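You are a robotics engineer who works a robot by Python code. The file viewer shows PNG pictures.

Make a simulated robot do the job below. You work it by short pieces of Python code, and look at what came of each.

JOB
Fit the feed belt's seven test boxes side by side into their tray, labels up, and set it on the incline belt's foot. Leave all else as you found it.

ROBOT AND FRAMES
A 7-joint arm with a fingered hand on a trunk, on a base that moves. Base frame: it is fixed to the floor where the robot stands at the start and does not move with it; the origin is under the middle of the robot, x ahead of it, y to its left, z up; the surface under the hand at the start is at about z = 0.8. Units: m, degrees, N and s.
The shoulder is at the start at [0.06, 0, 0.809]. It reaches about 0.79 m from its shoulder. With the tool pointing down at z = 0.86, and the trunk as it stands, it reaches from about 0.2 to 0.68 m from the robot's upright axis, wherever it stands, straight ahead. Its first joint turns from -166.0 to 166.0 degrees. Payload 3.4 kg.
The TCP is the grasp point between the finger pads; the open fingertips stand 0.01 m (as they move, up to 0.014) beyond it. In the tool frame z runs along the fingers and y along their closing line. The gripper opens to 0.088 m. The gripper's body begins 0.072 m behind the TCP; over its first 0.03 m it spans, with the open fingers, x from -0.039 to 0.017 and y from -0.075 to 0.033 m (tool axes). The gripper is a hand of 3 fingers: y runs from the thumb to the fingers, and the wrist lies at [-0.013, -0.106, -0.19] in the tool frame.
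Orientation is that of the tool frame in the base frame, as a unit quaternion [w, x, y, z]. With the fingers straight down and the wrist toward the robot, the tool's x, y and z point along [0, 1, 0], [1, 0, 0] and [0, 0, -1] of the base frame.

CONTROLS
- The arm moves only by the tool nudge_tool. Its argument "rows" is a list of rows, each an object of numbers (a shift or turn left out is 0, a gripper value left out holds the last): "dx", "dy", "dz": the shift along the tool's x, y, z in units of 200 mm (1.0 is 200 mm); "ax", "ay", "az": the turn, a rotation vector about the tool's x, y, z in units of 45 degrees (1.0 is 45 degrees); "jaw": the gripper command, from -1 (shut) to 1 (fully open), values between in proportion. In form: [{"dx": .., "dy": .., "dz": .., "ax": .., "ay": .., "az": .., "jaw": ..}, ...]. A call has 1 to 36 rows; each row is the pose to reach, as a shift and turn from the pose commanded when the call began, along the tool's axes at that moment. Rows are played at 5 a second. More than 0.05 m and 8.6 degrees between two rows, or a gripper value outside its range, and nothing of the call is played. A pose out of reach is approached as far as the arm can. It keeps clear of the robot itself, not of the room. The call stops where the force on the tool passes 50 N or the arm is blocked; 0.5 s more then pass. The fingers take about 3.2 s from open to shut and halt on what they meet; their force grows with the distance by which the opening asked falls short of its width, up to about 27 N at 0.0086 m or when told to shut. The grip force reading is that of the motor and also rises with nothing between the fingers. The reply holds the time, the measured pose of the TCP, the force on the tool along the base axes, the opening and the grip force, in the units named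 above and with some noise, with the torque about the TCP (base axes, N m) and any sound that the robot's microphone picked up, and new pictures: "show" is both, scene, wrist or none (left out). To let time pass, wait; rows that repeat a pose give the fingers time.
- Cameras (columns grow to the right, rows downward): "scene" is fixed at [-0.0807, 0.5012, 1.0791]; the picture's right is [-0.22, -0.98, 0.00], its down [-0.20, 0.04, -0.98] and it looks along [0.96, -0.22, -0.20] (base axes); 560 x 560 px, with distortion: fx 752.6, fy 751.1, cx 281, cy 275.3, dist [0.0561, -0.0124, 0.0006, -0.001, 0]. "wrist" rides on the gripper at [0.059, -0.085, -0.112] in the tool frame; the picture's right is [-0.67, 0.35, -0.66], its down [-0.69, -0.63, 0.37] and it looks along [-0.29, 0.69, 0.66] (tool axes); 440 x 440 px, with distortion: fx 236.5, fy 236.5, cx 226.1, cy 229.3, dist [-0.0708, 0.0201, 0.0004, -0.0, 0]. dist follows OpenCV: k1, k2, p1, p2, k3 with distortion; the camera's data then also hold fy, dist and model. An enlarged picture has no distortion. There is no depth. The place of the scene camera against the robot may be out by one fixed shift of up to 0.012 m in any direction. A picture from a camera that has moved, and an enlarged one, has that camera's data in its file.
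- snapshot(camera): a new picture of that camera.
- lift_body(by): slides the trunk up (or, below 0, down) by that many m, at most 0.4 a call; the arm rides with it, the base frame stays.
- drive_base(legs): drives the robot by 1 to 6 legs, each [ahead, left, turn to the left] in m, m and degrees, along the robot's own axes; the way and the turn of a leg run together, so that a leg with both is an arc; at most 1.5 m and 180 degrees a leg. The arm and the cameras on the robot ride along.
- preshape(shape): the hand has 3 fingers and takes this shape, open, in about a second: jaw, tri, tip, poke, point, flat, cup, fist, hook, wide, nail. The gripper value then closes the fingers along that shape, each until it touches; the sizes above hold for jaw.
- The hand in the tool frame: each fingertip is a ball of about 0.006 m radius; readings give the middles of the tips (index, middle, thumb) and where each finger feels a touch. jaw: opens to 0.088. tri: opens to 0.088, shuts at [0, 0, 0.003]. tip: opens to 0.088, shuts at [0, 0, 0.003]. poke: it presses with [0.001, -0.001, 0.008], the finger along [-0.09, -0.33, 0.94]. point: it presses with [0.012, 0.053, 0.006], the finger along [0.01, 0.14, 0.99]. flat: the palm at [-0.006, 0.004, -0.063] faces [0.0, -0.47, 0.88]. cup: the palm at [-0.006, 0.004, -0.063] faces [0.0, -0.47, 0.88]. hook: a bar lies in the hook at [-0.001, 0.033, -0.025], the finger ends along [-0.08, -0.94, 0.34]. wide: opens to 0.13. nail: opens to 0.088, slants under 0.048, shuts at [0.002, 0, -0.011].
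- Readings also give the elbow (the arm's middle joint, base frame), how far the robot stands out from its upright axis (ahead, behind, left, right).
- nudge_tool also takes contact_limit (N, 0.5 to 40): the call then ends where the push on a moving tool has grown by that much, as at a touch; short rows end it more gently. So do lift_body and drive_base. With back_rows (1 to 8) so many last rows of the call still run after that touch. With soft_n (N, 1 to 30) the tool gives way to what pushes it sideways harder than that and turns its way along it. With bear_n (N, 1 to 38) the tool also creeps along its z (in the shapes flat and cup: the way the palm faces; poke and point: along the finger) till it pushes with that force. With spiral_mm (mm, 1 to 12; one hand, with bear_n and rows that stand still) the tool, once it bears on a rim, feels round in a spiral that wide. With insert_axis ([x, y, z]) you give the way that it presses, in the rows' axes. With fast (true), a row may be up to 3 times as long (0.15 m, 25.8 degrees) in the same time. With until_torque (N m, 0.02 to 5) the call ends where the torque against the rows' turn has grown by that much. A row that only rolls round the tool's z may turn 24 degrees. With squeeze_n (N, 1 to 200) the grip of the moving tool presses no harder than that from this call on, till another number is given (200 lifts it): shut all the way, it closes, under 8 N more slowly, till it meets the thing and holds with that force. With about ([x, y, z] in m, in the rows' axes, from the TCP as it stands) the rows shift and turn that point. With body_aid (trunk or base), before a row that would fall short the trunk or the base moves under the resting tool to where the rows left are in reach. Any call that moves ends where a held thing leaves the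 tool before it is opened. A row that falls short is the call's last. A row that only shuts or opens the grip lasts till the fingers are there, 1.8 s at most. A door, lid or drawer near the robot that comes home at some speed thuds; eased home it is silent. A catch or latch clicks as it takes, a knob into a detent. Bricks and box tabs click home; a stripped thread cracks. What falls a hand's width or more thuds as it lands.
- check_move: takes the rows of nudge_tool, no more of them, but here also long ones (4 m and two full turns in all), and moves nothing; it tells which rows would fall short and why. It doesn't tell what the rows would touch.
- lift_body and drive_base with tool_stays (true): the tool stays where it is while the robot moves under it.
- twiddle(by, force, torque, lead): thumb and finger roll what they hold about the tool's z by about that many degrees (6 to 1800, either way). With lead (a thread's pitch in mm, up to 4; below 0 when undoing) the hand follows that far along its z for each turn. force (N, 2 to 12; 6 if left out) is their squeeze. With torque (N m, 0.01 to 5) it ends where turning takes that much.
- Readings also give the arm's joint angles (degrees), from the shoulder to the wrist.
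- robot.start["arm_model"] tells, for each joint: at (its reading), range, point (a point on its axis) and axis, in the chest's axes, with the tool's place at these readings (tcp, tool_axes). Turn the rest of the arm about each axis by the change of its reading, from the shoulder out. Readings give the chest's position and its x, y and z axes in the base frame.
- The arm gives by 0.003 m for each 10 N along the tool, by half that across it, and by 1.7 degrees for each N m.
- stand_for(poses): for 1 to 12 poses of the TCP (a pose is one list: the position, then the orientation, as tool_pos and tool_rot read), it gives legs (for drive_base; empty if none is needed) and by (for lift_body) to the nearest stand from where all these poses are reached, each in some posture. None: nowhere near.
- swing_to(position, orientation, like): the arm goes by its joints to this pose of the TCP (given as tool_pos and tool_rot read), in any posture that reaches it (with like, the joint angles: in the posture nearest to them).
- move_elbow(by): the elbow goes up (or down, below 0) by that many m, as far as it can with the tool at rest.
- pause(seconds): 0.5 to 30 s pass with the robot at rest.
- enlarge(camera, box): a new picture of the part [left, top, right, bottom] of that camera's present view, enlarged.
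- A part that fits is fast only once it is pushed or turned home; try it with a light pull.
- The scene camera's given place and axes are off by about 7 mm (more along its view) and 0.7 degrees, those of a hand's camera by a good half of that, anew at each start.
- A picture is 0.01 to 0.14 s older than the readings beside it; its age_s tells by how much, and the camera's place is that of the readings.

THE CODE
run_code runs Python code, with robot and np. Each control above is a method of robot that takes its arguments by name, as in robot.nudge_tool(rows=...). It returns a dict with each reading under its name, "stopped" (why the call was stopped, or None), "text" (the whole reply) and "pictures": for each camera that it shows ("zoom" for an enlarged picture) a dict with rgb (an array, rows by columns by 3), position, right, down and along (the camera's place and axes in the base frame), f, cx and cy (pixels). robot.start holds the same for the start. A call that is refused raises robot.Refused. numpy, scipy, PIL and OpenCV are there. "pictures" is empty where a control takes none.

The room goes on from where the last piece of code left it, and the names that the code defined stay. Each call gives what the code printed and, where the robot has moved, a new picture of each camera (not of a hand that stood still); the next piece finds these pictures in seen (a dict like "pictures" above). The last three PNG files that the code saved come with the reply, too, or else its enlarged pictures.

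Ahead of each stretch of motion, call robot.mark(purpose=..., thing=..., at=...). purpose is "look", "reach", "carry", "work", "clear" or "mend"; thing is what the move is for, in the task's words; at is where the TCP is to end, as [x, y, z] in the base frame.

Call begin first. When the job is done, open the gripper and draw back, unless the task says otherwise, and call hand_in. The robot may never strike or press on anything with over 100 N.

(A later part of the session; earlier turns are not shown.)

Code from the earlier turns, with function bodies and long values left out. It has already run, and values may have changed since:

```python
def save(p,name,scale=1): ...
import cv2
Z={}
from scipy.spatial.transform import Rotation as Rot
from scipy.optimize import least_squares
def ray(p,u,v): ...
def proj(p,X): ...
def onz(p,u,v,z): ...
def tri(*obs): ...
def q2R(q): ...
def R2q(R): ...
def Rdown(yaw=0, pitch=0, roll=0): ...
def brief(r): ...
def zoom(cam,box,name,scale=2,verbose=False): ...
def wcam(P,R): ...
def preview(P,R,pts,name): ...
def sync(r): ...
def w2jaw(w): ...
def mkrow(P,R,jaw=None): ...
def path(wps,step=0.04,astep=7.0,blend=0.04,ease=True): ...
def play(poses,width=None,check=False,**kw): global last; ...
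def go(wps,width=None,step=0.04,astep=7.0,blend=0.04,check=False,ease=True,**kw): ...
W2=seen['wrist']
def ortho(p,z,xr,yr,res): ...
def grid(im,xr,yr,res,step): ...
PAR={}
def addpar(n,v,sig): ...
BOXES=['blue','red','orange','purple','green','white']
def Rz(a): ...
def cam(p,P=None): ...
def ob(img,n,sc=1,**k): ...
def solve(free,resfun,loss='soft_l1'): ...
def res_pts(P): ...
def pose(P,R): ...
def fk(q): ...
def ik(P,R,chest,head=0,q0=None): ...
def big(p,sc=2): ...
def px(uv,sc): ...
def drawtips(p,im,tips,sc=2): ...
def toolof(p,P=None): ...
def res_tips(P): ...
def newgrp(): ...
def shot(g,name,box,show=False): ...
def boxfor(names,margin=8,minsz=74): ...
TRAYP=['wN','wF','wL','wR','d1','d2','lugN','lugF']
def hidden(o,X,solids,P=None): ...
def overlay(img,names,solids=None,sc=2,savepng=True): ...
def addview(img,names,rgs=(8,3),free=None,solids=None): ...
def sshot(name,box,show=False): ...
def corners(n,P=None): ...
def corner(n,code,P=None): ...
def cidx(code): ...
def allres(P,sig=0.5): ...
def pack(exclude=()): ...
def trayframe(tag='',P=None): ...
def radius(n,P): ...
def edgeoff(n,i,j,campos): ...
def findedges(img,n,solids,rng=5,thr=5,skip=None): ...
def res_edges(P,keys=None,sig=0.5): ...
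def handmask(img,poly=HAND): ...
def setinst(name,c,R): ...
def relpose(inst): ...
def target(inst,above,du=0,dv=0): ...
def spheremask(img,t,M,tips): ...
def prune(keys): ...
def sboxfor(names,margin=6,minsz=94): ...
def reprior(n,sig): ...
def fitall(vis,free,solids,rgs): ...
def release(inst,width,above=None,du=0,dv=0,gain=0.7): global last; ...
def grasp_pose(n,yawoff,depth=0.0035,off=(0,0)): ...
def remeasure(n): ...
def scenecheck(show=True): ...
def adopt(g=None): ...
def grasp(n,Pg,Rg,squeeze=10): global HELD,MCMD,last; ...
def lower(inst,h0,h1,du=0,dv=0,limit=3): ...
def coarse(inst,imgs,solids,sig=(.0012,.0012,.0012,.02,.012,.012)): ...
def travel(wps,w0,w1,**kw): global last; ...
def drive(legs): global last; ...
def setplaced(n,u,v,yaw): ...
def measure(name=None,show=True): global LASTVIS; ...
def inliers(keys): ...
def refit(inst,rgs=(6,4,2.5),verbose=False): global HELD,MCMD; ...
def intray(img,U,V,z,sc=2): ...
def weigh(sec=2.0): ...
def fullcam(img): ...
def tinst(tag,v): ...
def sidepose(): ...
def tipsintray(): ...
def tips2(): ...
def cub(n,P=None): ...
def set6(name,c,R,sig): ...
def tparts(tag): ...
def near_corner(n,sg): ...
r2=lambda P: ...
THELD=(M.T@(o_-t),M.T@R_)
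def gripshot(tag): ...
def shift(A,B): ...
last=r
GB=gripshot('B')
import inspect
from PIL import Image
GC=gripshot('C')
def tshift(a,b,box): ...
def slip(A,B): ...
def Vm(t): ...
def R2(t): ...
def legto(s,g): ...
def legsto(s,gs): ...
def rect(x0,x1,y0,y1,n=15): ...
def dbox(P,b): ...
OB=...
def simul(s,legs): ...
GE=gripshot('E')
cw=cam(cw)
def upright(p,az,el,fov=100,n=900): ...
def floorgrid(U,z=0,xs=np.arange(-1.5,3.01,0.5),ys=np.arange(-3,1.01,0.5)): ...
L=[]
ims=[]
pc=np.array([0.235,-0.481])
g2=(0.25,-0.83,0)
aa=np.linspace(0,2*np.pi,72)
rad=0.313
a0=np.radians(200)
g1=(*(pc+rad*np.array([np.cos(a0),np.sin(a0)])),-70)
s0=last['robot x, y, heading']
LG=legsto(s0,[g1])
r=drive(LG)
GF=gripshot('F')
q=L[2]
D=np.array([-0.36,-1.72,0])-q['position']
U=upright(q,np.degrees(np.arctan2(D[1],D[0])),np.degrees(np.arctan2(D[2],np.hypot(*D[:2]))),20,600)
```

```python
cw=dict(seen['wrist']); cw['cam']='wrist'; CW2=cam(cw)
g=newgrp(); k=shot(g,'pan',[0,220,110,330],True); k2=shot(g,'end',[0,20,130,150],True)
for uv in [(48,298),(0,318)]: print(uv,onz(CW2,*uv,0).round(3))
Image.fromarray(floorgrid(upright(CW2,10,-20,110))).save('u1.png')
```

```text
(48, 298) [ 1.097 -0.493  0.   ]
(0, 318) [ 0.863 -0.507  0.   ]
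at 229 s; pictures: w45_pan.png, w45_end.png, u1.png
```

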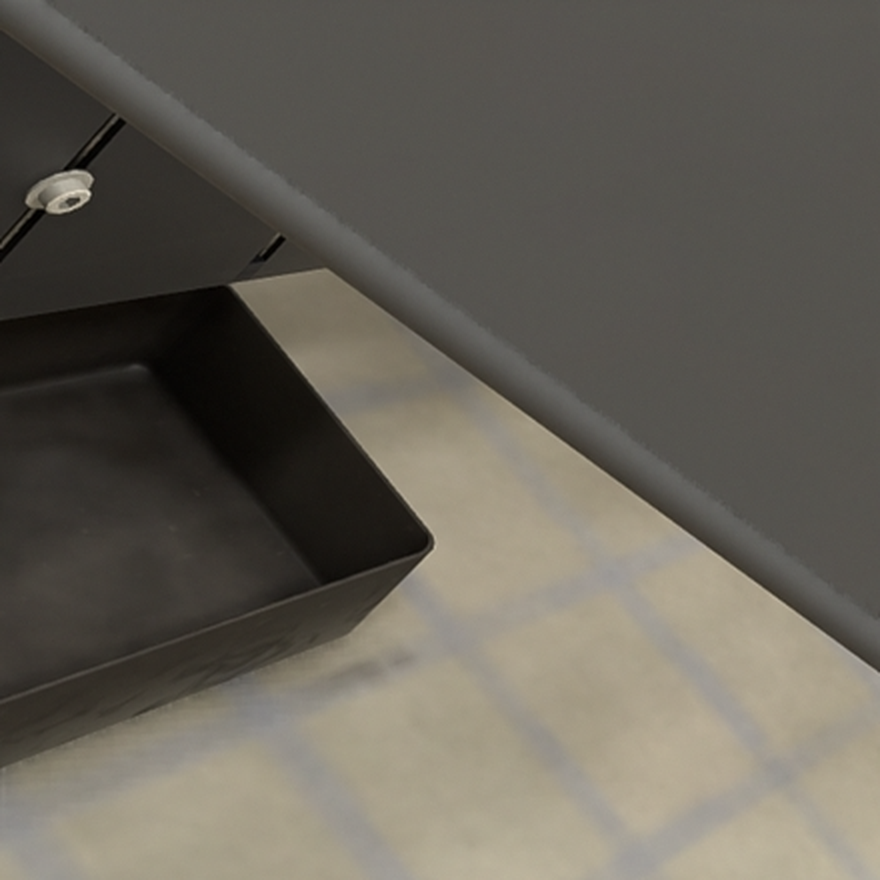

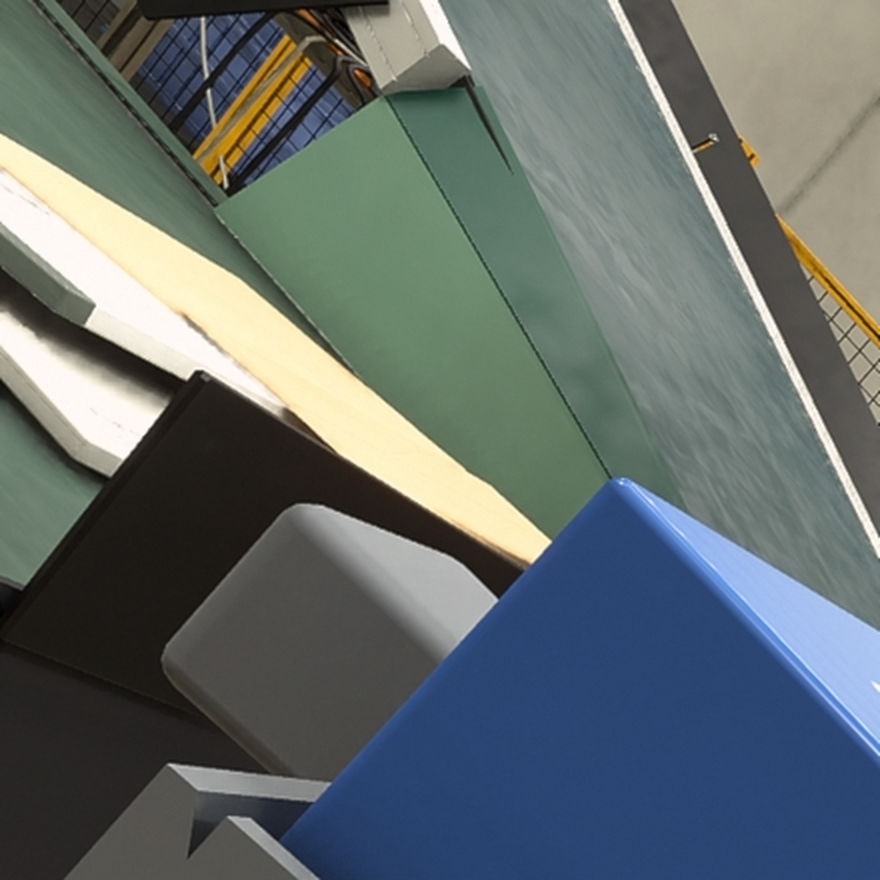

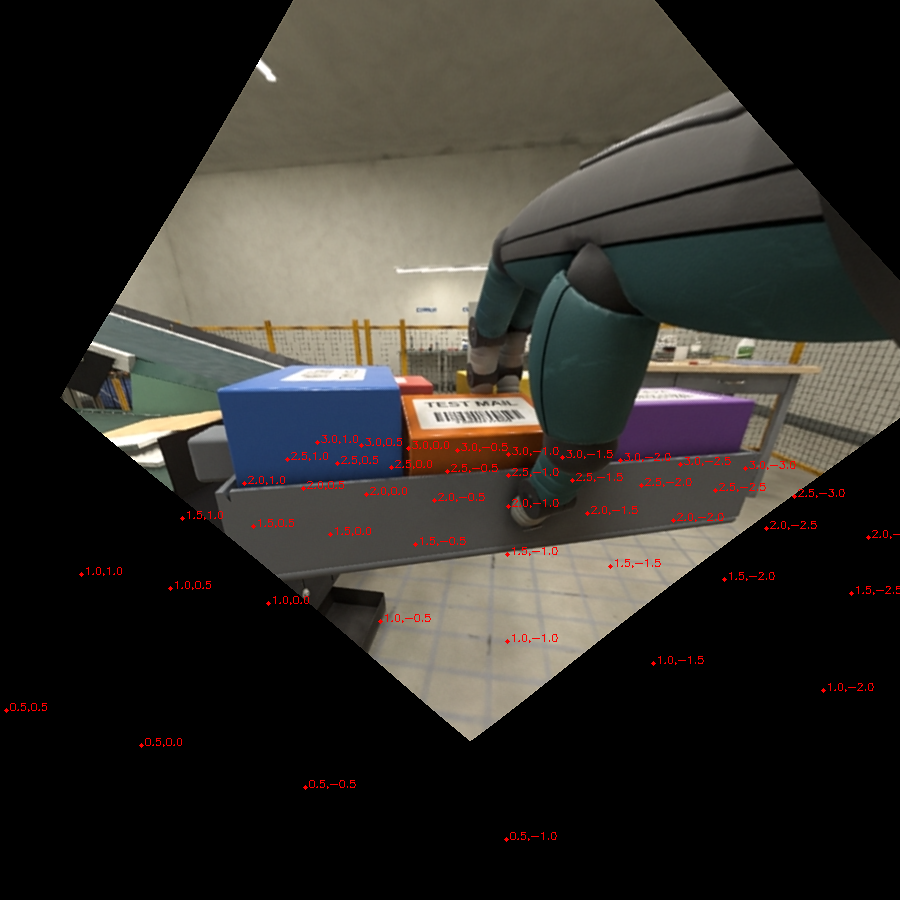

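```python
for j in robot.start['arm_model']['joints'] if 'joints' in robot.start['arm_model'] else []: print(j)
qs=np.array(last['joint angles'])
for bx,by,h in [(0.85,-0.86,0),(0.87,-0.84,0),(0.88,-0.87,0),(0.85,-0.85,10),(0.85,-0.83,0)]:
    ch=np.array([bx,by,1.01]); P0=ch+Rz(np.radians(h))@[0.44,0.17,0.02]; q=qs
    out=[]
    for P,R in [(P0,Rdown(92+h,-36)),((P0+[1.285,-0.3,0.97])/2,Rdown(92+h/2,-42)),([1.285,-0.3,0.97],Rdown(92,-48)),([1.285,-0.29,0.87],Rdown(92,-53))]:
        q,e,pts=ik(P,R,ch,h,q); out.append(q[5])
    print(bx,by,h,q,e,out,pts[3].round(2),np.linalg.norm(pts[5]-pts[1]).round(3))
```

```text
0.85 -0.86 0 [ -12.8  104.1   91.3   52.5    2.9   27.1 -106.7] 0.0 [np.float64(54.6), np.float64(28.9), np.float64(23.0), np.float64(27.1)] [ 1.15 -0.77  0.95] 0.543
0.87 -0.84 0 [  -4.4  105.5   90.    66.7    1.6   21.  -107. ] 0.0 [np.float64(54.6), np.float64(28.2), np.float64(17.6), np.float64(21.0)] [ 1.18 -0.79  0.94] 0.515
0.88 -0.87 0 [ -11.2  105.6   91.7   60.5    2.1   20.6 -107.7] 0.0 [np.float64(54.6), np.float64(26.2), np.float64(16.8), np.float64(20.6)] [ 1.18 -0.79  0.94] 0.528
0.85 -0.85 10 [   3.   104.1   89.7   59.5    3.5   25.7 -107.2] 0.0 [np.float64(54.6), np.float64(32.2), np.float64(22.1), np.float64(25.7)] [ 1.16 -0.78  0.95] 0.53
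0.85 -0.83 0 [  -4.4  104.4   89.3   62.8    2.9   24.9 -107. ] 0.0 [np.float64(54.6), np.float64(30.1), np.float64(21.6), np.float64(24.9)] [ 1.16 -0.78  0.95] 0.524
at 229 s; pictures: none, as the robot has not moved
```

```python
a1=np.radians(248); g2=(*(pc+0.318*np.array([np.cos(a1),np.sin(a1)])),-22); g3=(0.86,-0.85,4)
OB['belt']=(0.45,1.5,-0.52,2)
s0=last['robot x, y, heading']; LG=legsto(s0,[g2,g3]); simul(s0,LG)
robot.mark(purpose='carry',thing='tray with the seven boxes',at=[1.285,-0.27,0.87])
r=drive(LG); print(r['touch'])
GG=gripshot('G'); print(slip(GF,GG),slip(GC,GG))
cw=dict(robot.snapshot(camera='wrist')['pictures']['wrist']); cw['cam']='wrist'; CW3=cam(cw)
Image.fromarray(upright(CW3,80,-15,110)['rgb']).save('u1.png')
```

```text
[0.2673, -0.0063, 48.0] [  0.116  -0.776 -22.   ] {'base-postR': 0.037, 'base-belt': 0.144, 'base-card': 0.03}
[0.753, 0.0435, 26.0] [ 0.86 -0.85  4.  ] {'base-postR': 0.041, 'base-belt': 0.052, 'base-card': 0.073}
stopped None; clock 262.6; tool_pos [1.2896, -0.6509, 1.0273]; tool_rot [-0.016, -0.049, 0.952, 0.301]; ft_force [0.3, 0.2, -6.2]; torque [-0.33, -0.03, 0.0]; grip_width 0.0518; grasp_force 26.9; joint angles [62.8, 63.4, 91.8, 101.6, 6.9, 54.6, -81.2]; elbow [1.0723, -1.0298, 1.1279]; robot x, y, heading [0.861, -0.8543, 3.9]; chest position [0.862, -0.8525, 1.0099]; stands out [0.505, 0.278, 0.281, 0.28]; 
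[[0.0032, 0.022, 0.0022], [-0.0095, 0.0216, 0.0019], [-0.0004, -0.0324, 0.0048]]
[(5, -7, 0.93), (6, 4, 0.8), (-6, 0, 0.83)] [(8, -4, 0.95), (6, 5, 0.74), (-15, 2, 0.89)]
at 263 s; pictures: scene, wrist, u1.png
```

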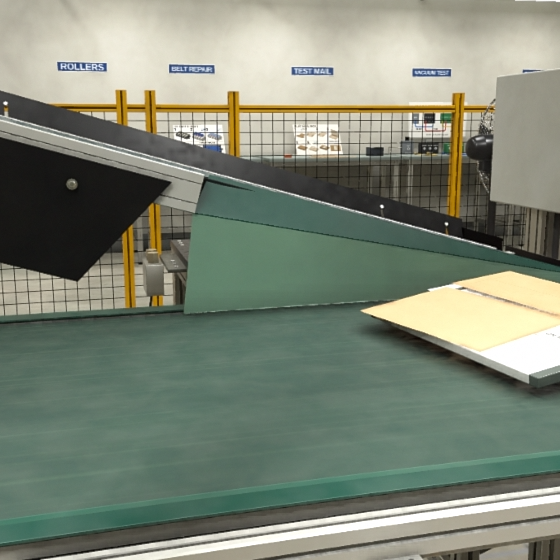

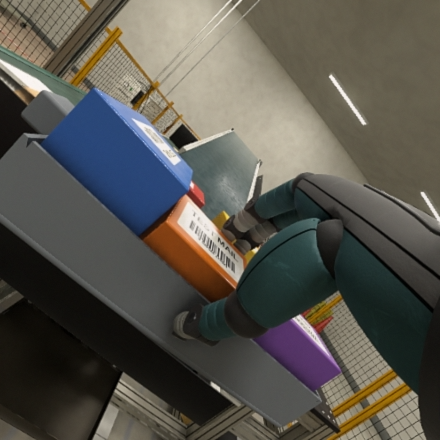

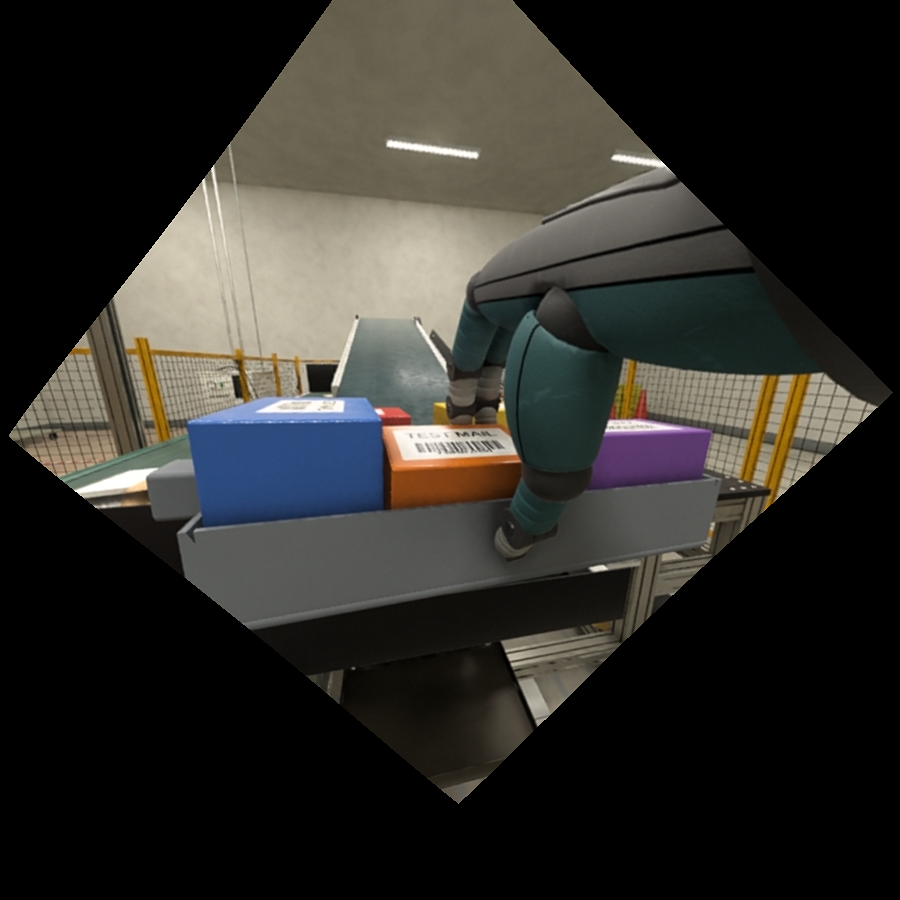

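```python
gA=newgrp(); kA=[shot(gA,'top',[165,110,285,230]),shot(gA,'low',[90,320,210,440]),shot(gA,'lowr',[170,330,280,440]),shot(gA,'lowl',[0,200,130,330])]
def inc(x,s,h=0):  # x across, s along the slope from the foot's end, h above the belt
    return INC0+INCR@np.array([x,s,h])
INC0=np.array([1.285,-0.37,0.802]); INCR=(Rot.from_euler('z',1.75,degrees=True)*Rot.from_euler('x',15.2,degrees=True)).as_matrix()
ims=[]
for p in (cam(Z[kA[0]]),cam(Z['w45_end']),cam(Z['w3_foot']),cam(Z['w2_foot'])):
    im=cv2.resize(np.clip(255*(np.asarray(p['rgb'])/255.)**0.7,0,255).astype('uint8'),None,fx=1.5,fy=1.5,interpolation=cv2.INTER_CUBIC)
    pts=[inc(x,s_) for x in(-0.195,0.195) for s_ in np.arange(0,2.0,0.05)]+[inc(x,0) for x in np.arange(-0.195,0.2,0.03)]
    for u,v in proj(p,np.array(pts))*1.5: cv2.circle(im,(int(u),int(v)),1,(255,0,0),-1)
    ims.append(im)
Image.fromarray(np.vstack([np.hstack(ims[:2]),np.hstack(ims[2:])])).save('u3.png')
Image.fromarray(np.vstack([np.hstack([np.asarray(Z[k]['rgb']).astype('uint8') for k in G_]) for G_ in (GC,GG)])).save('cmp.png')
```

```text
at 266 s; pictures: u3.png, cmp.png
```

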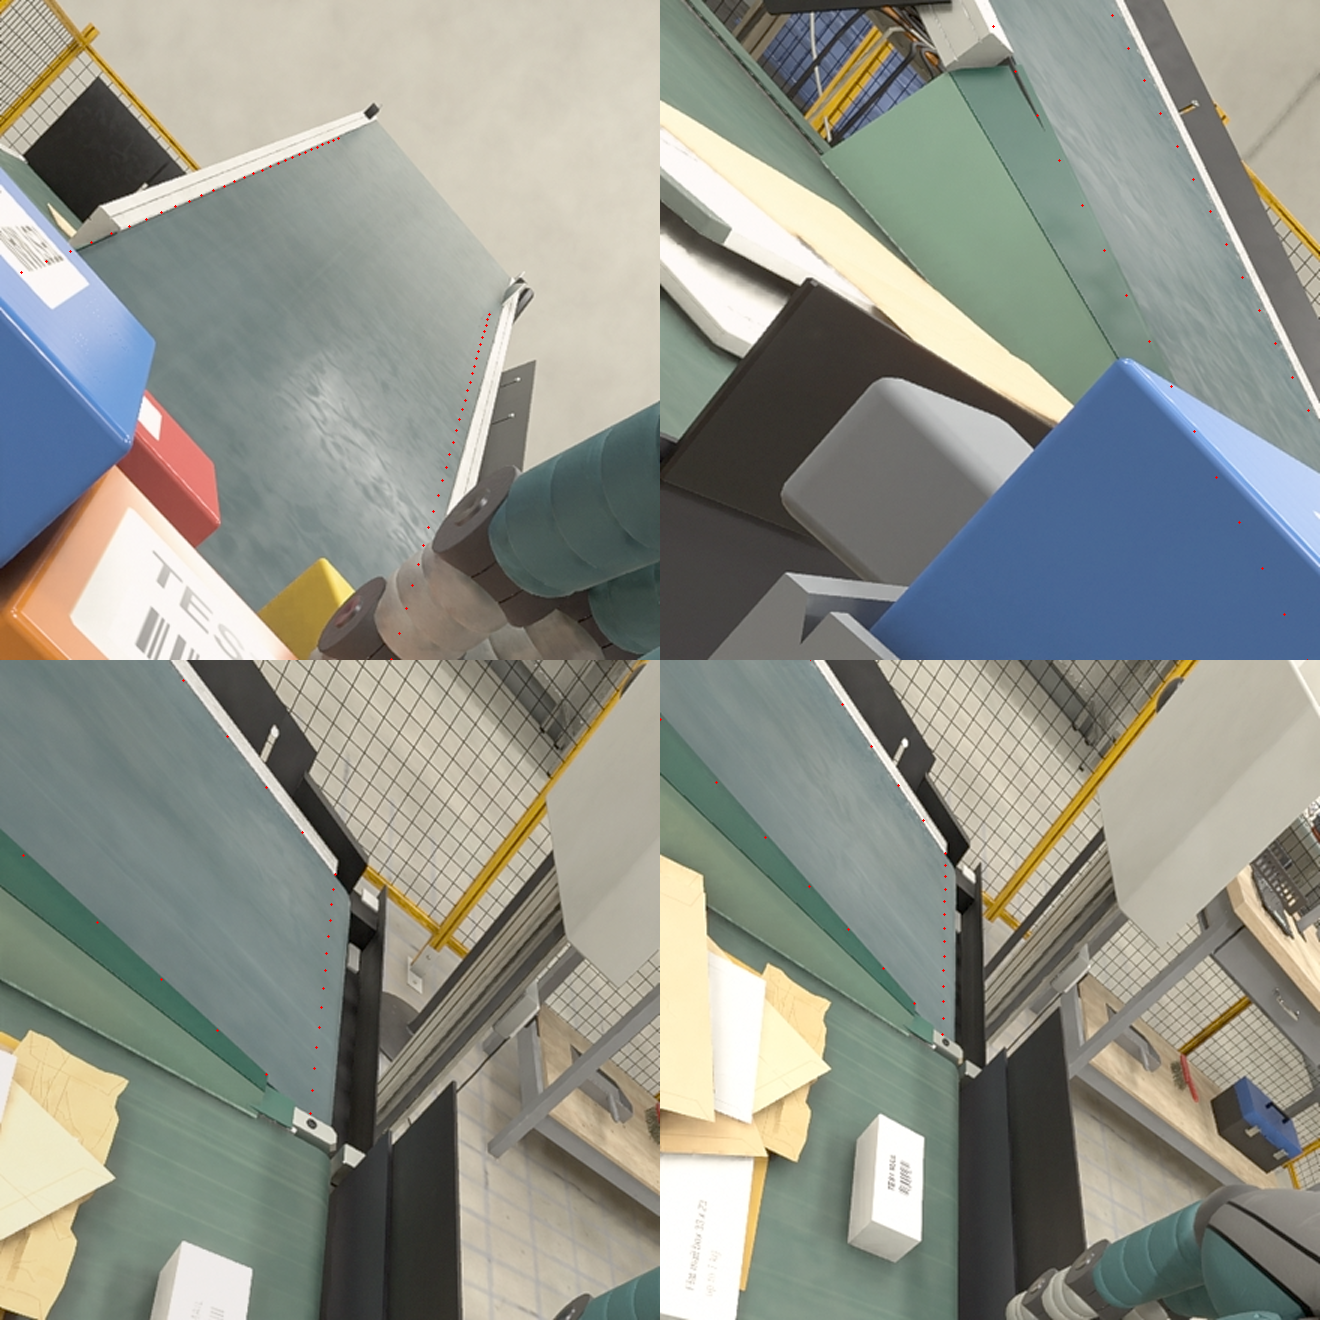

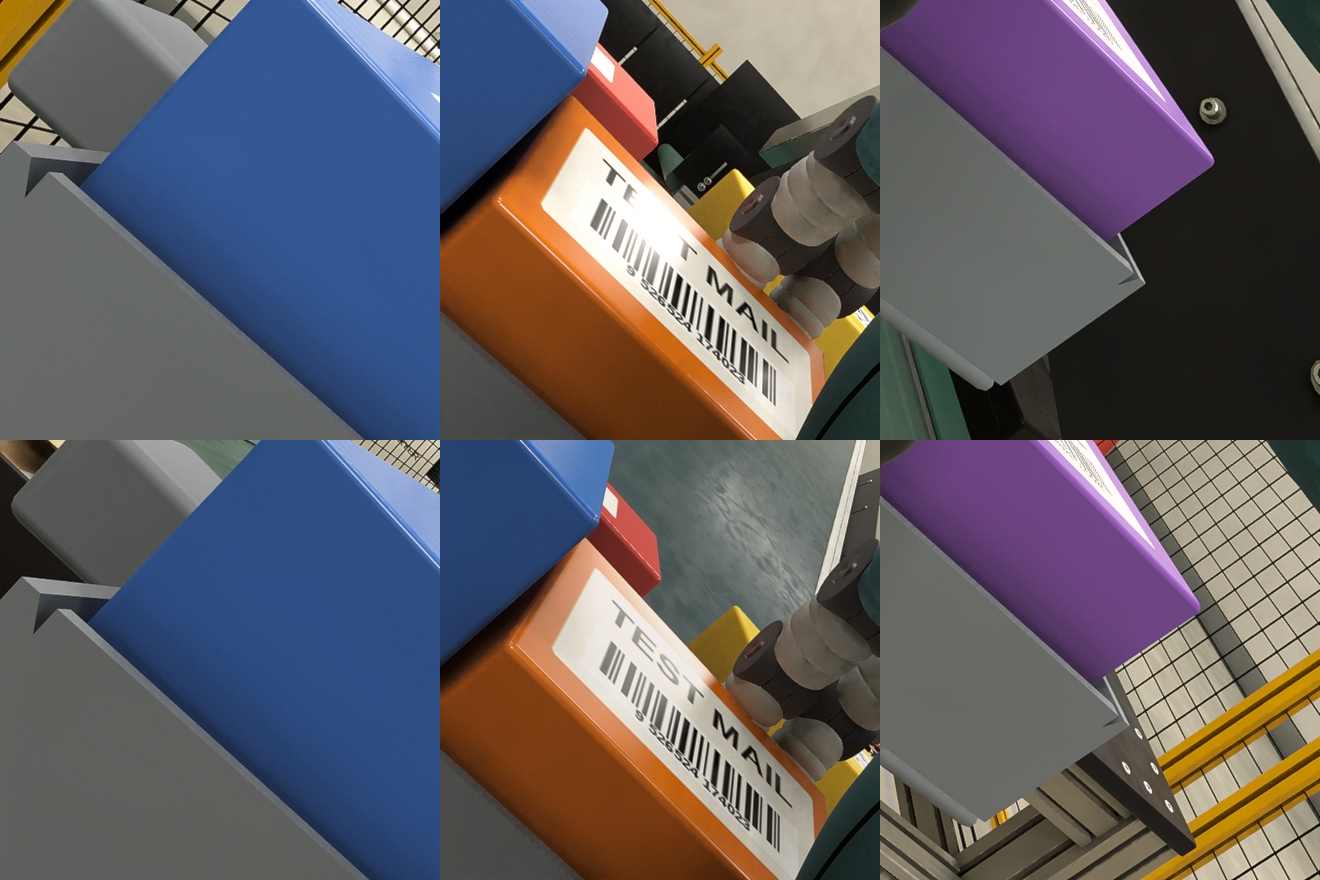

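```python
W_=[([1.292,-0.40,0.985],Rdown(92,-48))]
r=go(W_,step=0.018,astep=2.0,check=True)
if 'every row is in reach' in r['text']:
    r=go(W_,step=0.018,astep=2.0); brief(r); print(r['touch'])
    GH=gripshot('H'); print(slip(GG,GH))
    gB=Z[GH[0]]['grp']; kB=[shot(gB,'all',[0,80,360,440],True),shot(gB,'lowl',[0,180,150,330]),shot(gB,'low',[0,290,150,440]),shot(gB,'lowr',[130,290,280,440]),shot(gB,'top',[165,110,285,230])]
    Image.fromarray(upright(cam(Z[kB[0]]),85,-20,110)['rgb']).save('u1.png')
    sshot('s_f1',[440,170,560,290],True)
```

```text
every row is in reach
fingertips at the last pose, as now bent (base frame): [[1.286, -0.382, 1.001], [1.3, -0.381, 1.002], [1.293, -0.421, 0.958]]
stopped None; clock 271.7; tool_pos [1.2922, -0.3992, 0.9829]; tool_rot [-0.01, -0.016, 0.916, 0.4]; ft_force [-0.1, -0.5, -6.9]; torque [-0.39, -0.03, -0.02]; grip_width 0.049; grasp_force 26.9; joint angles [21.1, 79.3, 84.9, 88.8, 6.9, 21.5, -87.9]; elbow [1.176, -0.8913, 1.0543]; robot x, y, heading [0.8609, -0.8543, 3.9]; chest position [0.8627, -0.8521, 1.0091]; stands out [0.508, 0.278, 0.453, 0.28]; 
[[0.0041, 0.0218, 0.0009], [-0.01, 0.022, 0.0021], [0.0, -0.0331, 0.0055]]
[(-1, -6, 0.98), (0, -1, 0.87), (-14, -3, 0.75)]
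at 274 s; pictures: scene, wrist, w48_all.png, u1.png, s_f1.png
```

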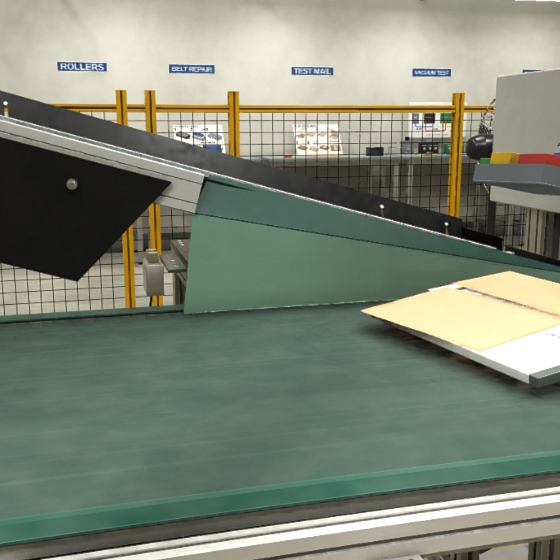

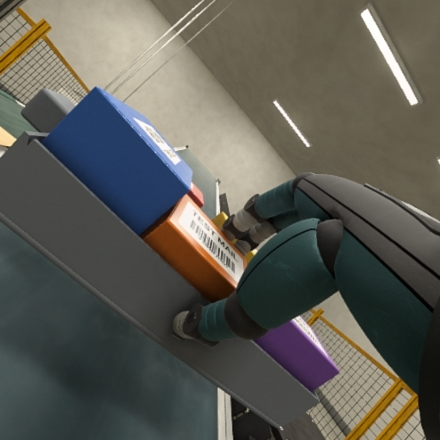

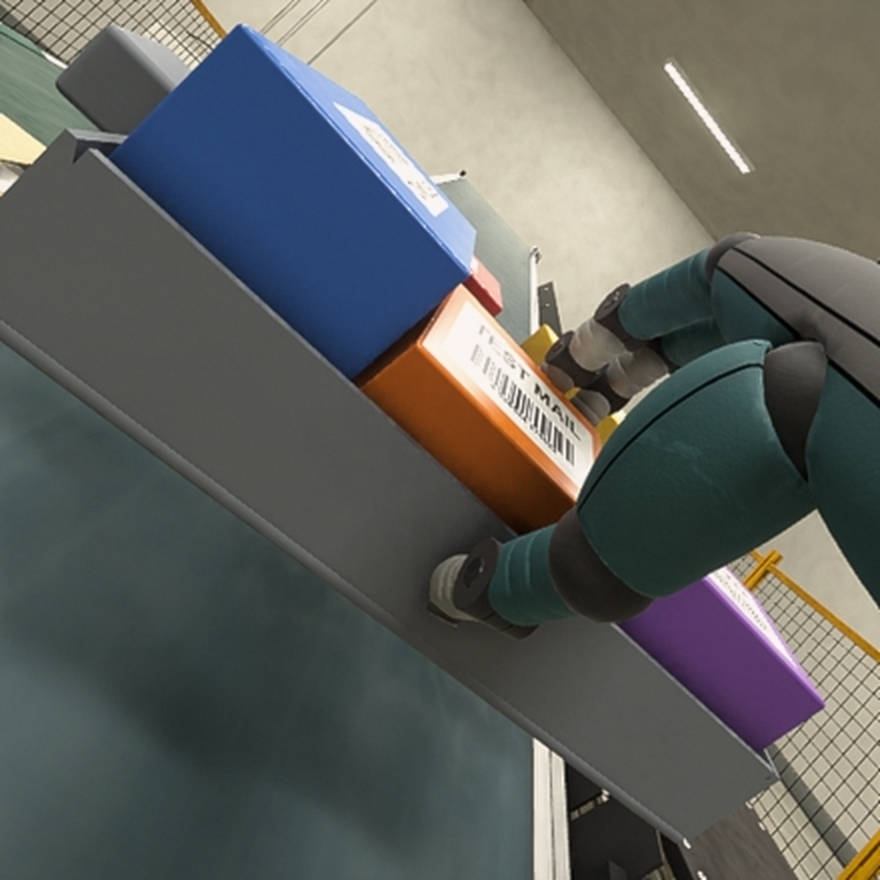

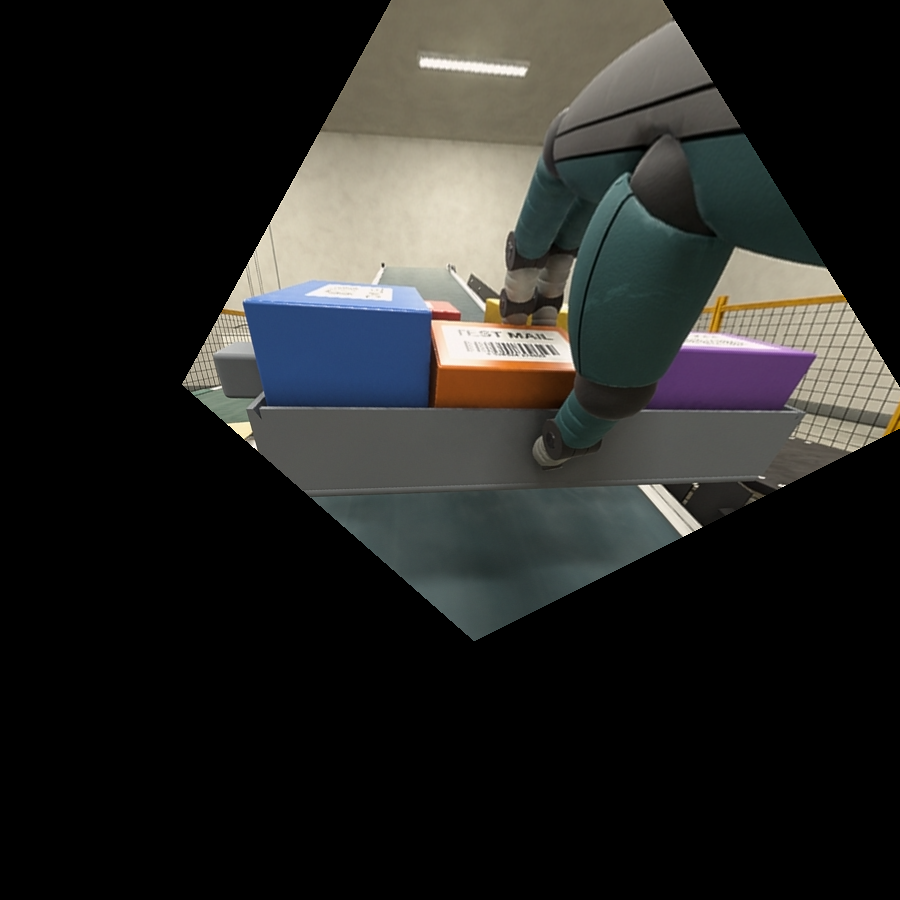

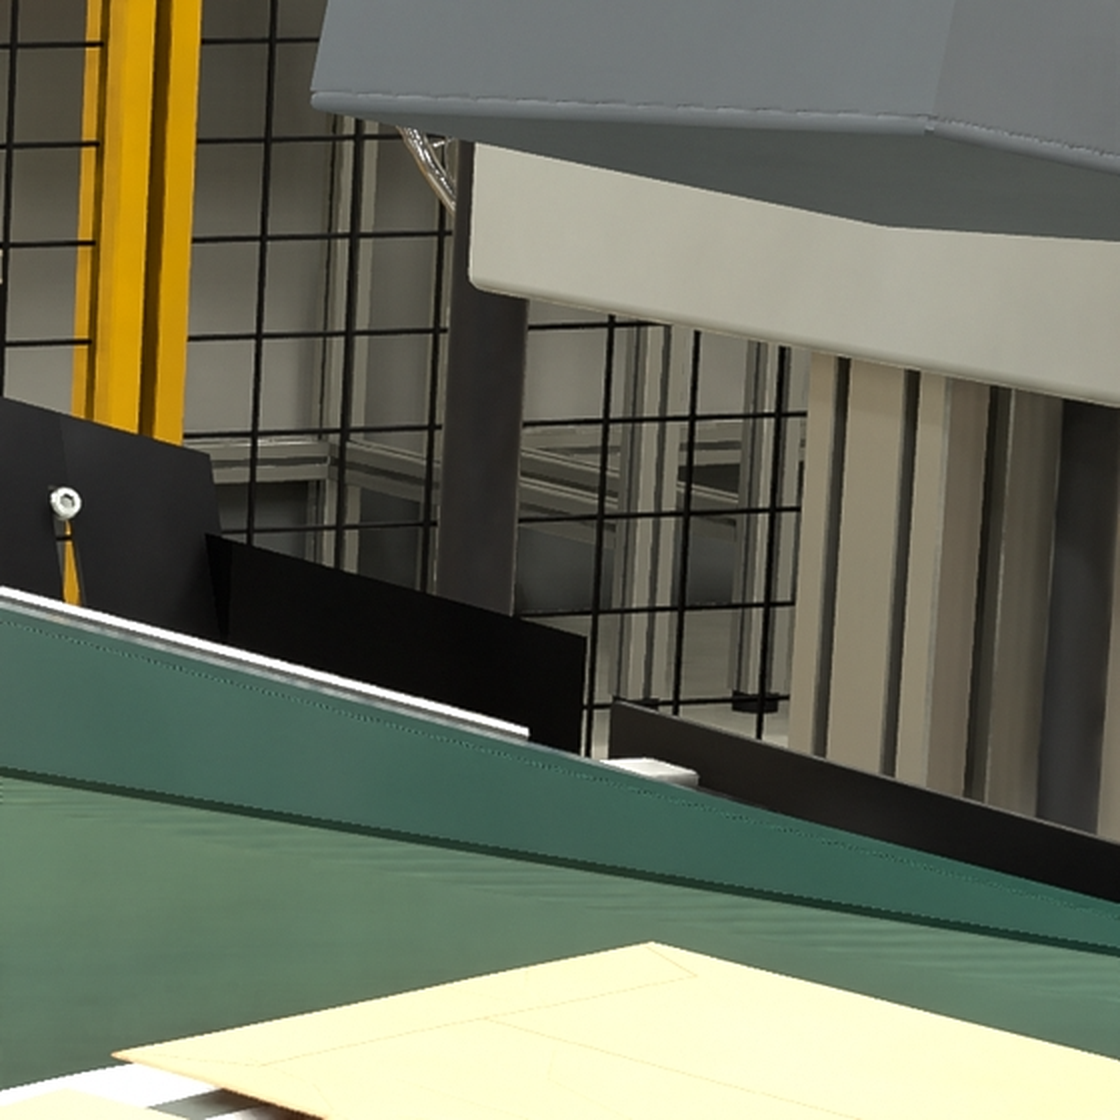

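```python
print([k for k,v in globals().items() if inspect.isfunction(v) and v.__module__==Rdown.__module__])
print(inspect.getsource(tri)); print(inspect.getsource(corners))
cs=cam(Z['s_f1']); c3=cam(Z['w3_foot']); c2=cam(Z['w2_foot'])
for nm,a_,b_ in [('guard far top',(616/2,700/2),(386/1.5,227/1.5)),('rail end',(528/2,729/2),(337/1.5,203/1.5))]:
    try: print(nm,tri([(cs,*a_),(c3,*b_)]))
    except Exception as e: print(e)
print(TRAYP,BOXES)
Image.fromarray(np.vstack([np.hstack([np.asarray(Z[k]['rgb']).astype('uint8') for k in G_]) for G_ in (GG,GH)])).save('cmp.png')
```

```text
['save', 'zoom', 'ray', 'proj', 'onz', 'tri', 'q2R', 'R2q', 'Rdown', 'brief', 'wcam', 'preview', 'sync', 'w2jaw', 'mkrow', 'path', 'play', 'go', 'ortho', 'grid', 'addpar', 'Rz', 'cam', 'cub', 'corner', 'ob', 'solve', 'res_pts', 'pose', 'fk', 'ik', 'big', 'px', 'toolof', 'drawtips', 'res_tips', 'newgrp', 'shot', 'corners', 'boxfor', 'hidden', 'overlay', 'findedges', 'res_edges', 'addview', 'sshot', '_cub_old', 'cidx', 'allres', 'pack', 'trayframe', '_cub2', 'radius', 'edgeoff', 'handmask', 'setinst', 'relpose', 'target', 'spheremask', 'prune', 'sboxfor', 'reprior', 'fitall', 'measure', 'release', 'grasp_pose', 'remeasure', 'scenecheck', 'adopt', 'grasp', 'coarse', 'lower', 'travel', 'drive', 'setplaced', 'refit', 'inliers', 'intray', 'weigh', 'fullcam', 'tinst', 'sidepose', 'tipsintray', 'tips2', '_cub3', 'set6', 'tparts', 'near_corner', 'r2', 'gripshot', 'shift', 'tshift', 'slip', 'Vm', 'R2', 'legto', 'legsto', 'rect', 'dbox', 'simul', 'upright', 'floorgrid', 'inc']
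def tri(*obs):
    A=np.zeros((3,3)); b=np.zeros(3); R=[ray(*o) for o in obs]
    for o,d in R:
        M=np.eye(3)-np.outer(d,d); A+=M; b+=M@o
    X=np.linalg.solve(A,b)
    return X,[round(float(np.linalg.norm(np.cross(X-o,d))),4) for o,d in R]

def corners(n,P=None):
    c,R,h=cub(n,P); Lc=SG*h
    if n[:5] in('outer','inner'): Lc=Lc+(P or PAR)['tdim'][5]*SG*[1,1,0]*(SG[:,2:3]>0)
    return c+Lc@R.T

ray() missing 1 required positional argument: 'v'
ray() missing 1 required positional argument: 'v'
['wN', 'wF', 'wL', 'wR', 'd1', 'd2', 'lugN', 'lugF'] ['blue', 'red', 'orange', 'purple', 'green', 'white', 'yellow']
at 274 s; pictures: cmp.png
```

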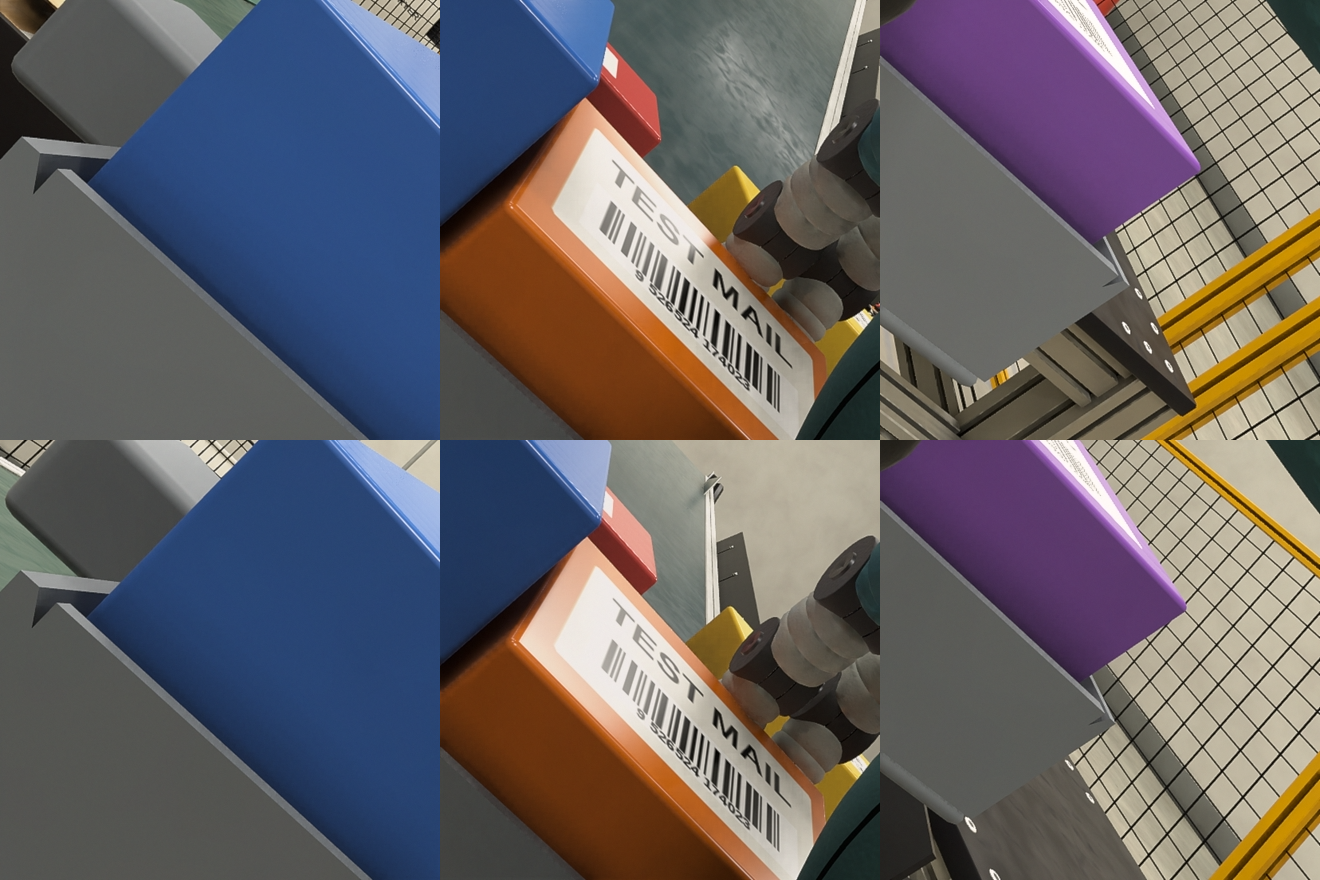

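```python
for nm,a_,b_ in [('guard far top',(616/2,700/2),(386/1.5,227/1.5)),('rail end',(528/2,729/2),(337/1.5,203/1.5))]:
    print(nm,tri((cs,*a_),(c3,*b_)))
tags=[k[4:] for k in PAR if k.startswith('tray')]; print(tags); tg=tags[-1]
o_,R_=trayframe(tg); tg2=tg.lstrip('@')
MC=np.vstack([(corners(n)-o_)@R_ for n in tparts(tg2)])
F=[(0,(15,147),(23,131)),(1,(296,170),(292,166)),(1,(145,73),(157,77)),(1,(217,146),(217,143)),(2,(264,281),(235,281)),(2,(119,383),(93,380)),(2,(332,160),(306,165))]
PT=[]
for i,a_,b_ in F:
    p=Z[GB[i]]; t,M=toolof(p); o,d=ray(cam(p),*a_); To=t+M@THELD[0]; TR_=M@THELD[1]
    o=(o-To)@TR_; d=d@TR_; s_=(MC-o)@d; e=np.linalg.norm(MC-o-s_[:,None]*d,axis=1); j=np.argsort(e)[:2]
    PT.append(o+s_[j[0]]*d); print(a_,(PT[-1]*1000).round(1),(e[j]*1000).round(1))
PT=np.array(PT)
def fitheld(G_,obs,use):
    def f(x):
        out=[]
        for k in use:
            p=Z[G_[F[k][0]]]; t,M=toolof(p); X=t+M@(THELD[0]+x[:3]+THELD[1]@cv2.Rodrigues(x[3:])[0]@PT[k])
            out+=list(proj(cam(p),X)[0]-obs[k])
        return np.array(out)
    so=least_squares(f,np.zeros(6),x_scale=[.001]*3+[.01]*3); print((so.x[:3]*1000).round(1),np.degrees(so.x[3:]).round(2),so.fun.round(1))
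    return THELD[0]+so.x[:3],THELD[1]@cv2.Rodrigues(so.x[3:])[0]
TH2=fitheld(GH,[f_[2] for f_ in F],[0,1,2,3,4,5,6])
t,M=toolof(Z[GH[0]]); print('tray world',t+M@TH2[0],Rot.from_matrix(M@TH2[1]).as_euler('ZXY',degrees=True).round(2))
im=big(Z['s_f1'],2)
for u,v in proj(cs,(t+M@TH2[0])+MC@(M@TH2[1]).T)*2: cv2.circle(im,(int(u),int(v)),3,(255,0,0),-1)
for u,v in proj(cs,np.array([inc(x,s_) for x in(-0.195,0.205) for s_ in np.arange(0,0.4,0.02)]))*2: cv2.circle(im,(int(u),int(v)),2,(255,255,0),-1)
Image.fromarray(im).save('u1.png')
p=cam(Z[kB[0]]); im=big(p,2)
for u,v in proj(p,np.array([inc(x,s_) for x in(-0.195,0,0.205) for s_ in np.arange(0,2.4,0.05)]))*2: cv2.circle(im,(int(u),int(v)),2,(255,255,0),-1)
Image.fromarray(im).save('u2.png')
```

```text
guard far top (array([ 1.5779, -0.4377,  0.7874]), [0.0014, 0.0014])
rail end (array([ 1.5021, -0.3664,  0.7992]), [0.0046, 0.0046])
['', 'g1', 'g2', 'T1']
(15, 147) [-114.7  -79.6   37.3] [0.7 2.5]
(296, 170) [ 2.6 74.3 61.7] [ 1.1 13.1]
(145, 73) [-55.3 -73.7  69.4] [ 1.5 11.8]
(217, 146) [-26.8  22.   57. ] [ 1.2 10.4]
(264, 281) [114.4 -79.2  38.2] [0.7 1.5]
(119, 383) [113.3 -79.8   4.3] [1.7 2.8]
(332, 160) [109.7 -72.2  61.8] [ 0.3 24.7]
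[2.3 0.3 0.9] [0.35 1.87 1.  ] [ 0.5 -0.4 -0.5  0.3 -0.4  0.8 -1.3 -0.7  1.6  1.  -1.5 -1.7  0.9  0.5]
tray world [ 1.2932 -0.3351  0.9503] [ 3.52 11.53  2.81]
at 274 s; pictures: u1.png, u2.png
```

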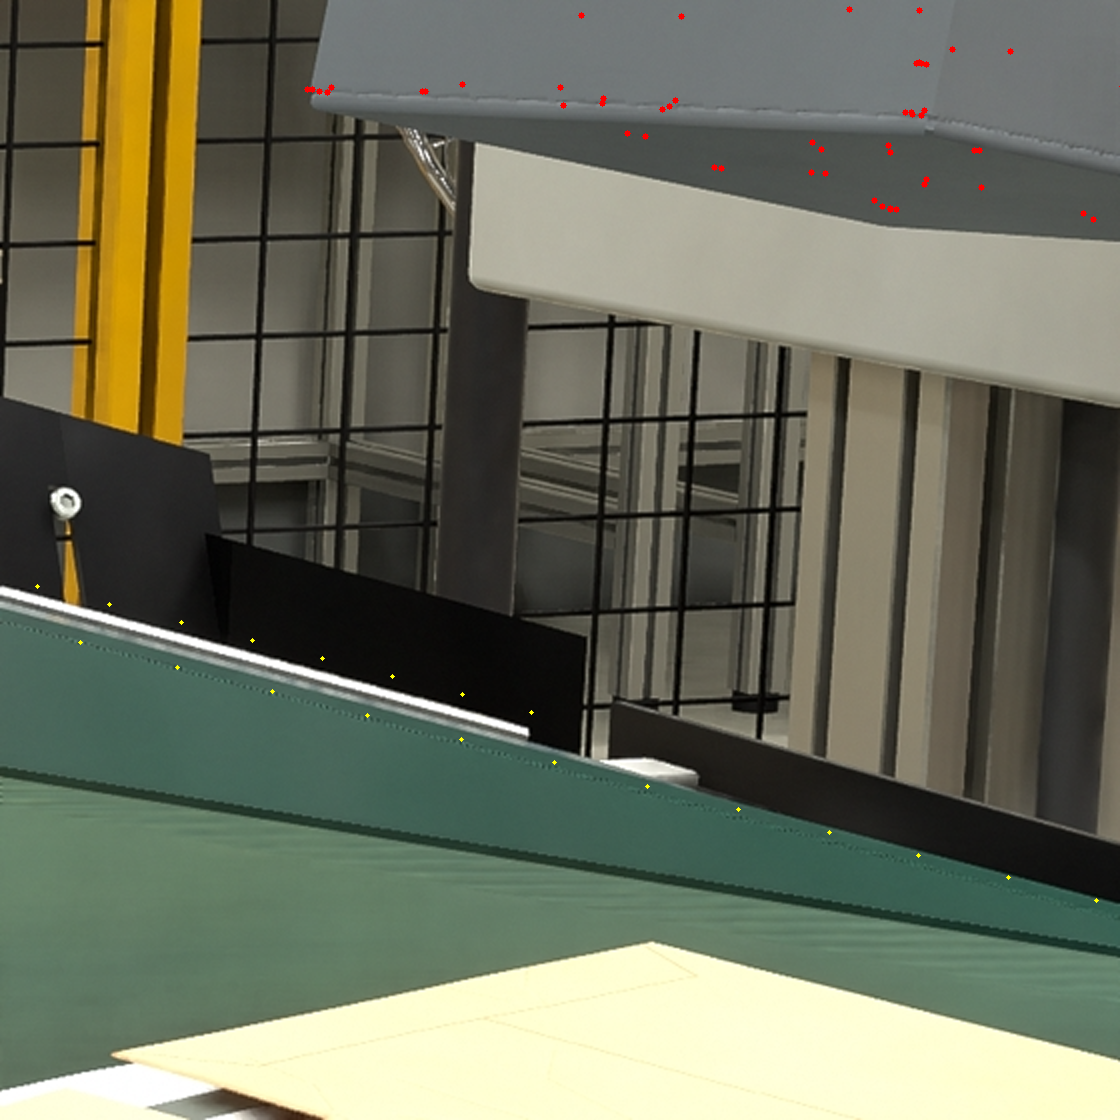

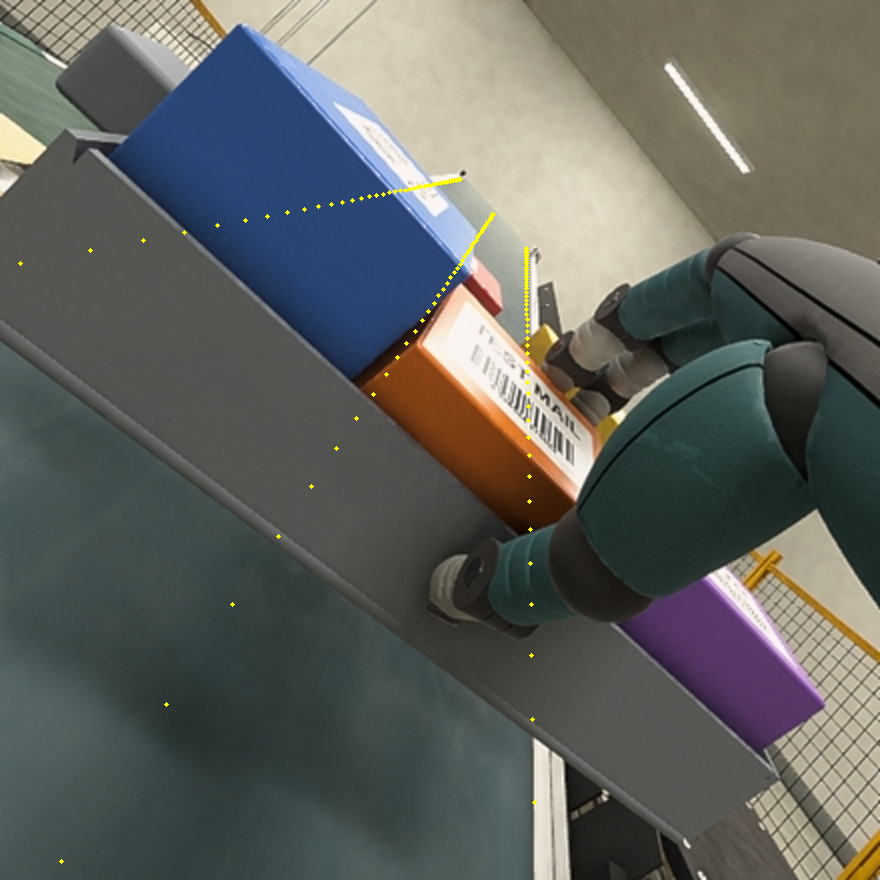

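```python
Rt=Rot.from_matrix(INCR@TH2[1].T); Ot=inc(0.005,0.14); Pt=Ot-Rt.apply(TH2[0]); print(Ot,Pt,(Rdown(92,-52).inv()*Rt).as_rotvec(degrees=True))
robot.mark(purpose='carry',thing='tray with the seven boxes',at=[round(float(v),3) for v in Pt])
W_=[(Pt+[0,-0.012,0.055],Rt),(Pt+[0,0,0.014],Rt)]
r=go(W_+[(Pt-[0,0,0.012],Rt)],step=0.016,astep=2.0,check=True)
assert 'every row is in reach' in r['text']
r=go(W_,step=0.016,astep=2.0); brief(r)
assert not r['stopped'] and r['ft_force'][2]<-4
r=play([(Pt+[0,0,h],Rt) for h in np.arange(0.012,-0.0145,-0.002)],contact_limit=5.5); brief(r)
weigh(1.0)
GI=gripshot('I'); print(slip(GH,GI))
gC=Z[GI[0]]['grp']; kC=shot(gC,'all',[0,80,360,440],True)
sshot('s_f2',[440,170,560,290],True)
```

```text
[ 1.2859 -0.2348  0.8387] [ 1.2816 -0.3006  0.8678] [ 1.2812 -3.4679 -0.3246]
every row is in reach
fingertips at the last pose, as now bent (base frame): [[1.275, -0.283, 0.873], [1.29, -0.282, 0.873], [1.282, -0.321, 0.827]]
stopped None; clock 276.5; tool_pos [1.2807, -0.2997, 0.881]; tool_rot [0.017, -0.007, 0.906, 0.422]; ft_force [-0.8, -0.6, -6.4]; torque [-0.39, 0.02, -0.01]; grip_width 0.0487; grasp_force 26.8; joint angles [1.2, 100.9, 87.7, 71.2, 0.0, 15.3, -102.9]; elbow [1.1763, -0.8021, 0.9595]; robot x, y, heading [0.8609, -0.8543, 3.9]; chest position [0.8627, -0.8517, 1.0091]; stands out [0.497, 0.278, 0.552, 0.28]; 
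!! resync err 0.0071 0.74

stopped stopped in row 14: the force on the tool changed by as much as was asked; the commanded pose now lies on the row's line, as far along as the tool got; clock 279.9; tool_pos [1.2791, -0.3002, 0.8605]; tool_rot [0.019, -0.005, 0.906, 0.423]; ft_force [0.2, -1.9, 1.3]; torque [-0.36, -0.03, 0.03]; grip_width 0.0497; grasp_force 27.3; joint angles [0.6, 104.2, 88.3, 69.6, -1.1, 16.2, -105.3]; elbow [1.1697, -0.8023, 0.9444]; robot x, y, heading [0.8609, -0.8543, 3.9]; chest position [0.8622, -0.8525, 1.0091]; stands out [0.498, 0.278, 0.553, 0.28]; 
pause {'ft_force': [-1.4, -1.4, 2.2], 'mean force': [-1.33, -1.38, 2.54], 'torque': [-0.38, -0.01, 0.05], 'grasp_force': 26.7}
[(16, -13, 0.96), (6, -9, 0.9), (5, -11, 0.57)]
at 282 s; pictures: scene, wrist, w49_all.png, s_f2.png
```

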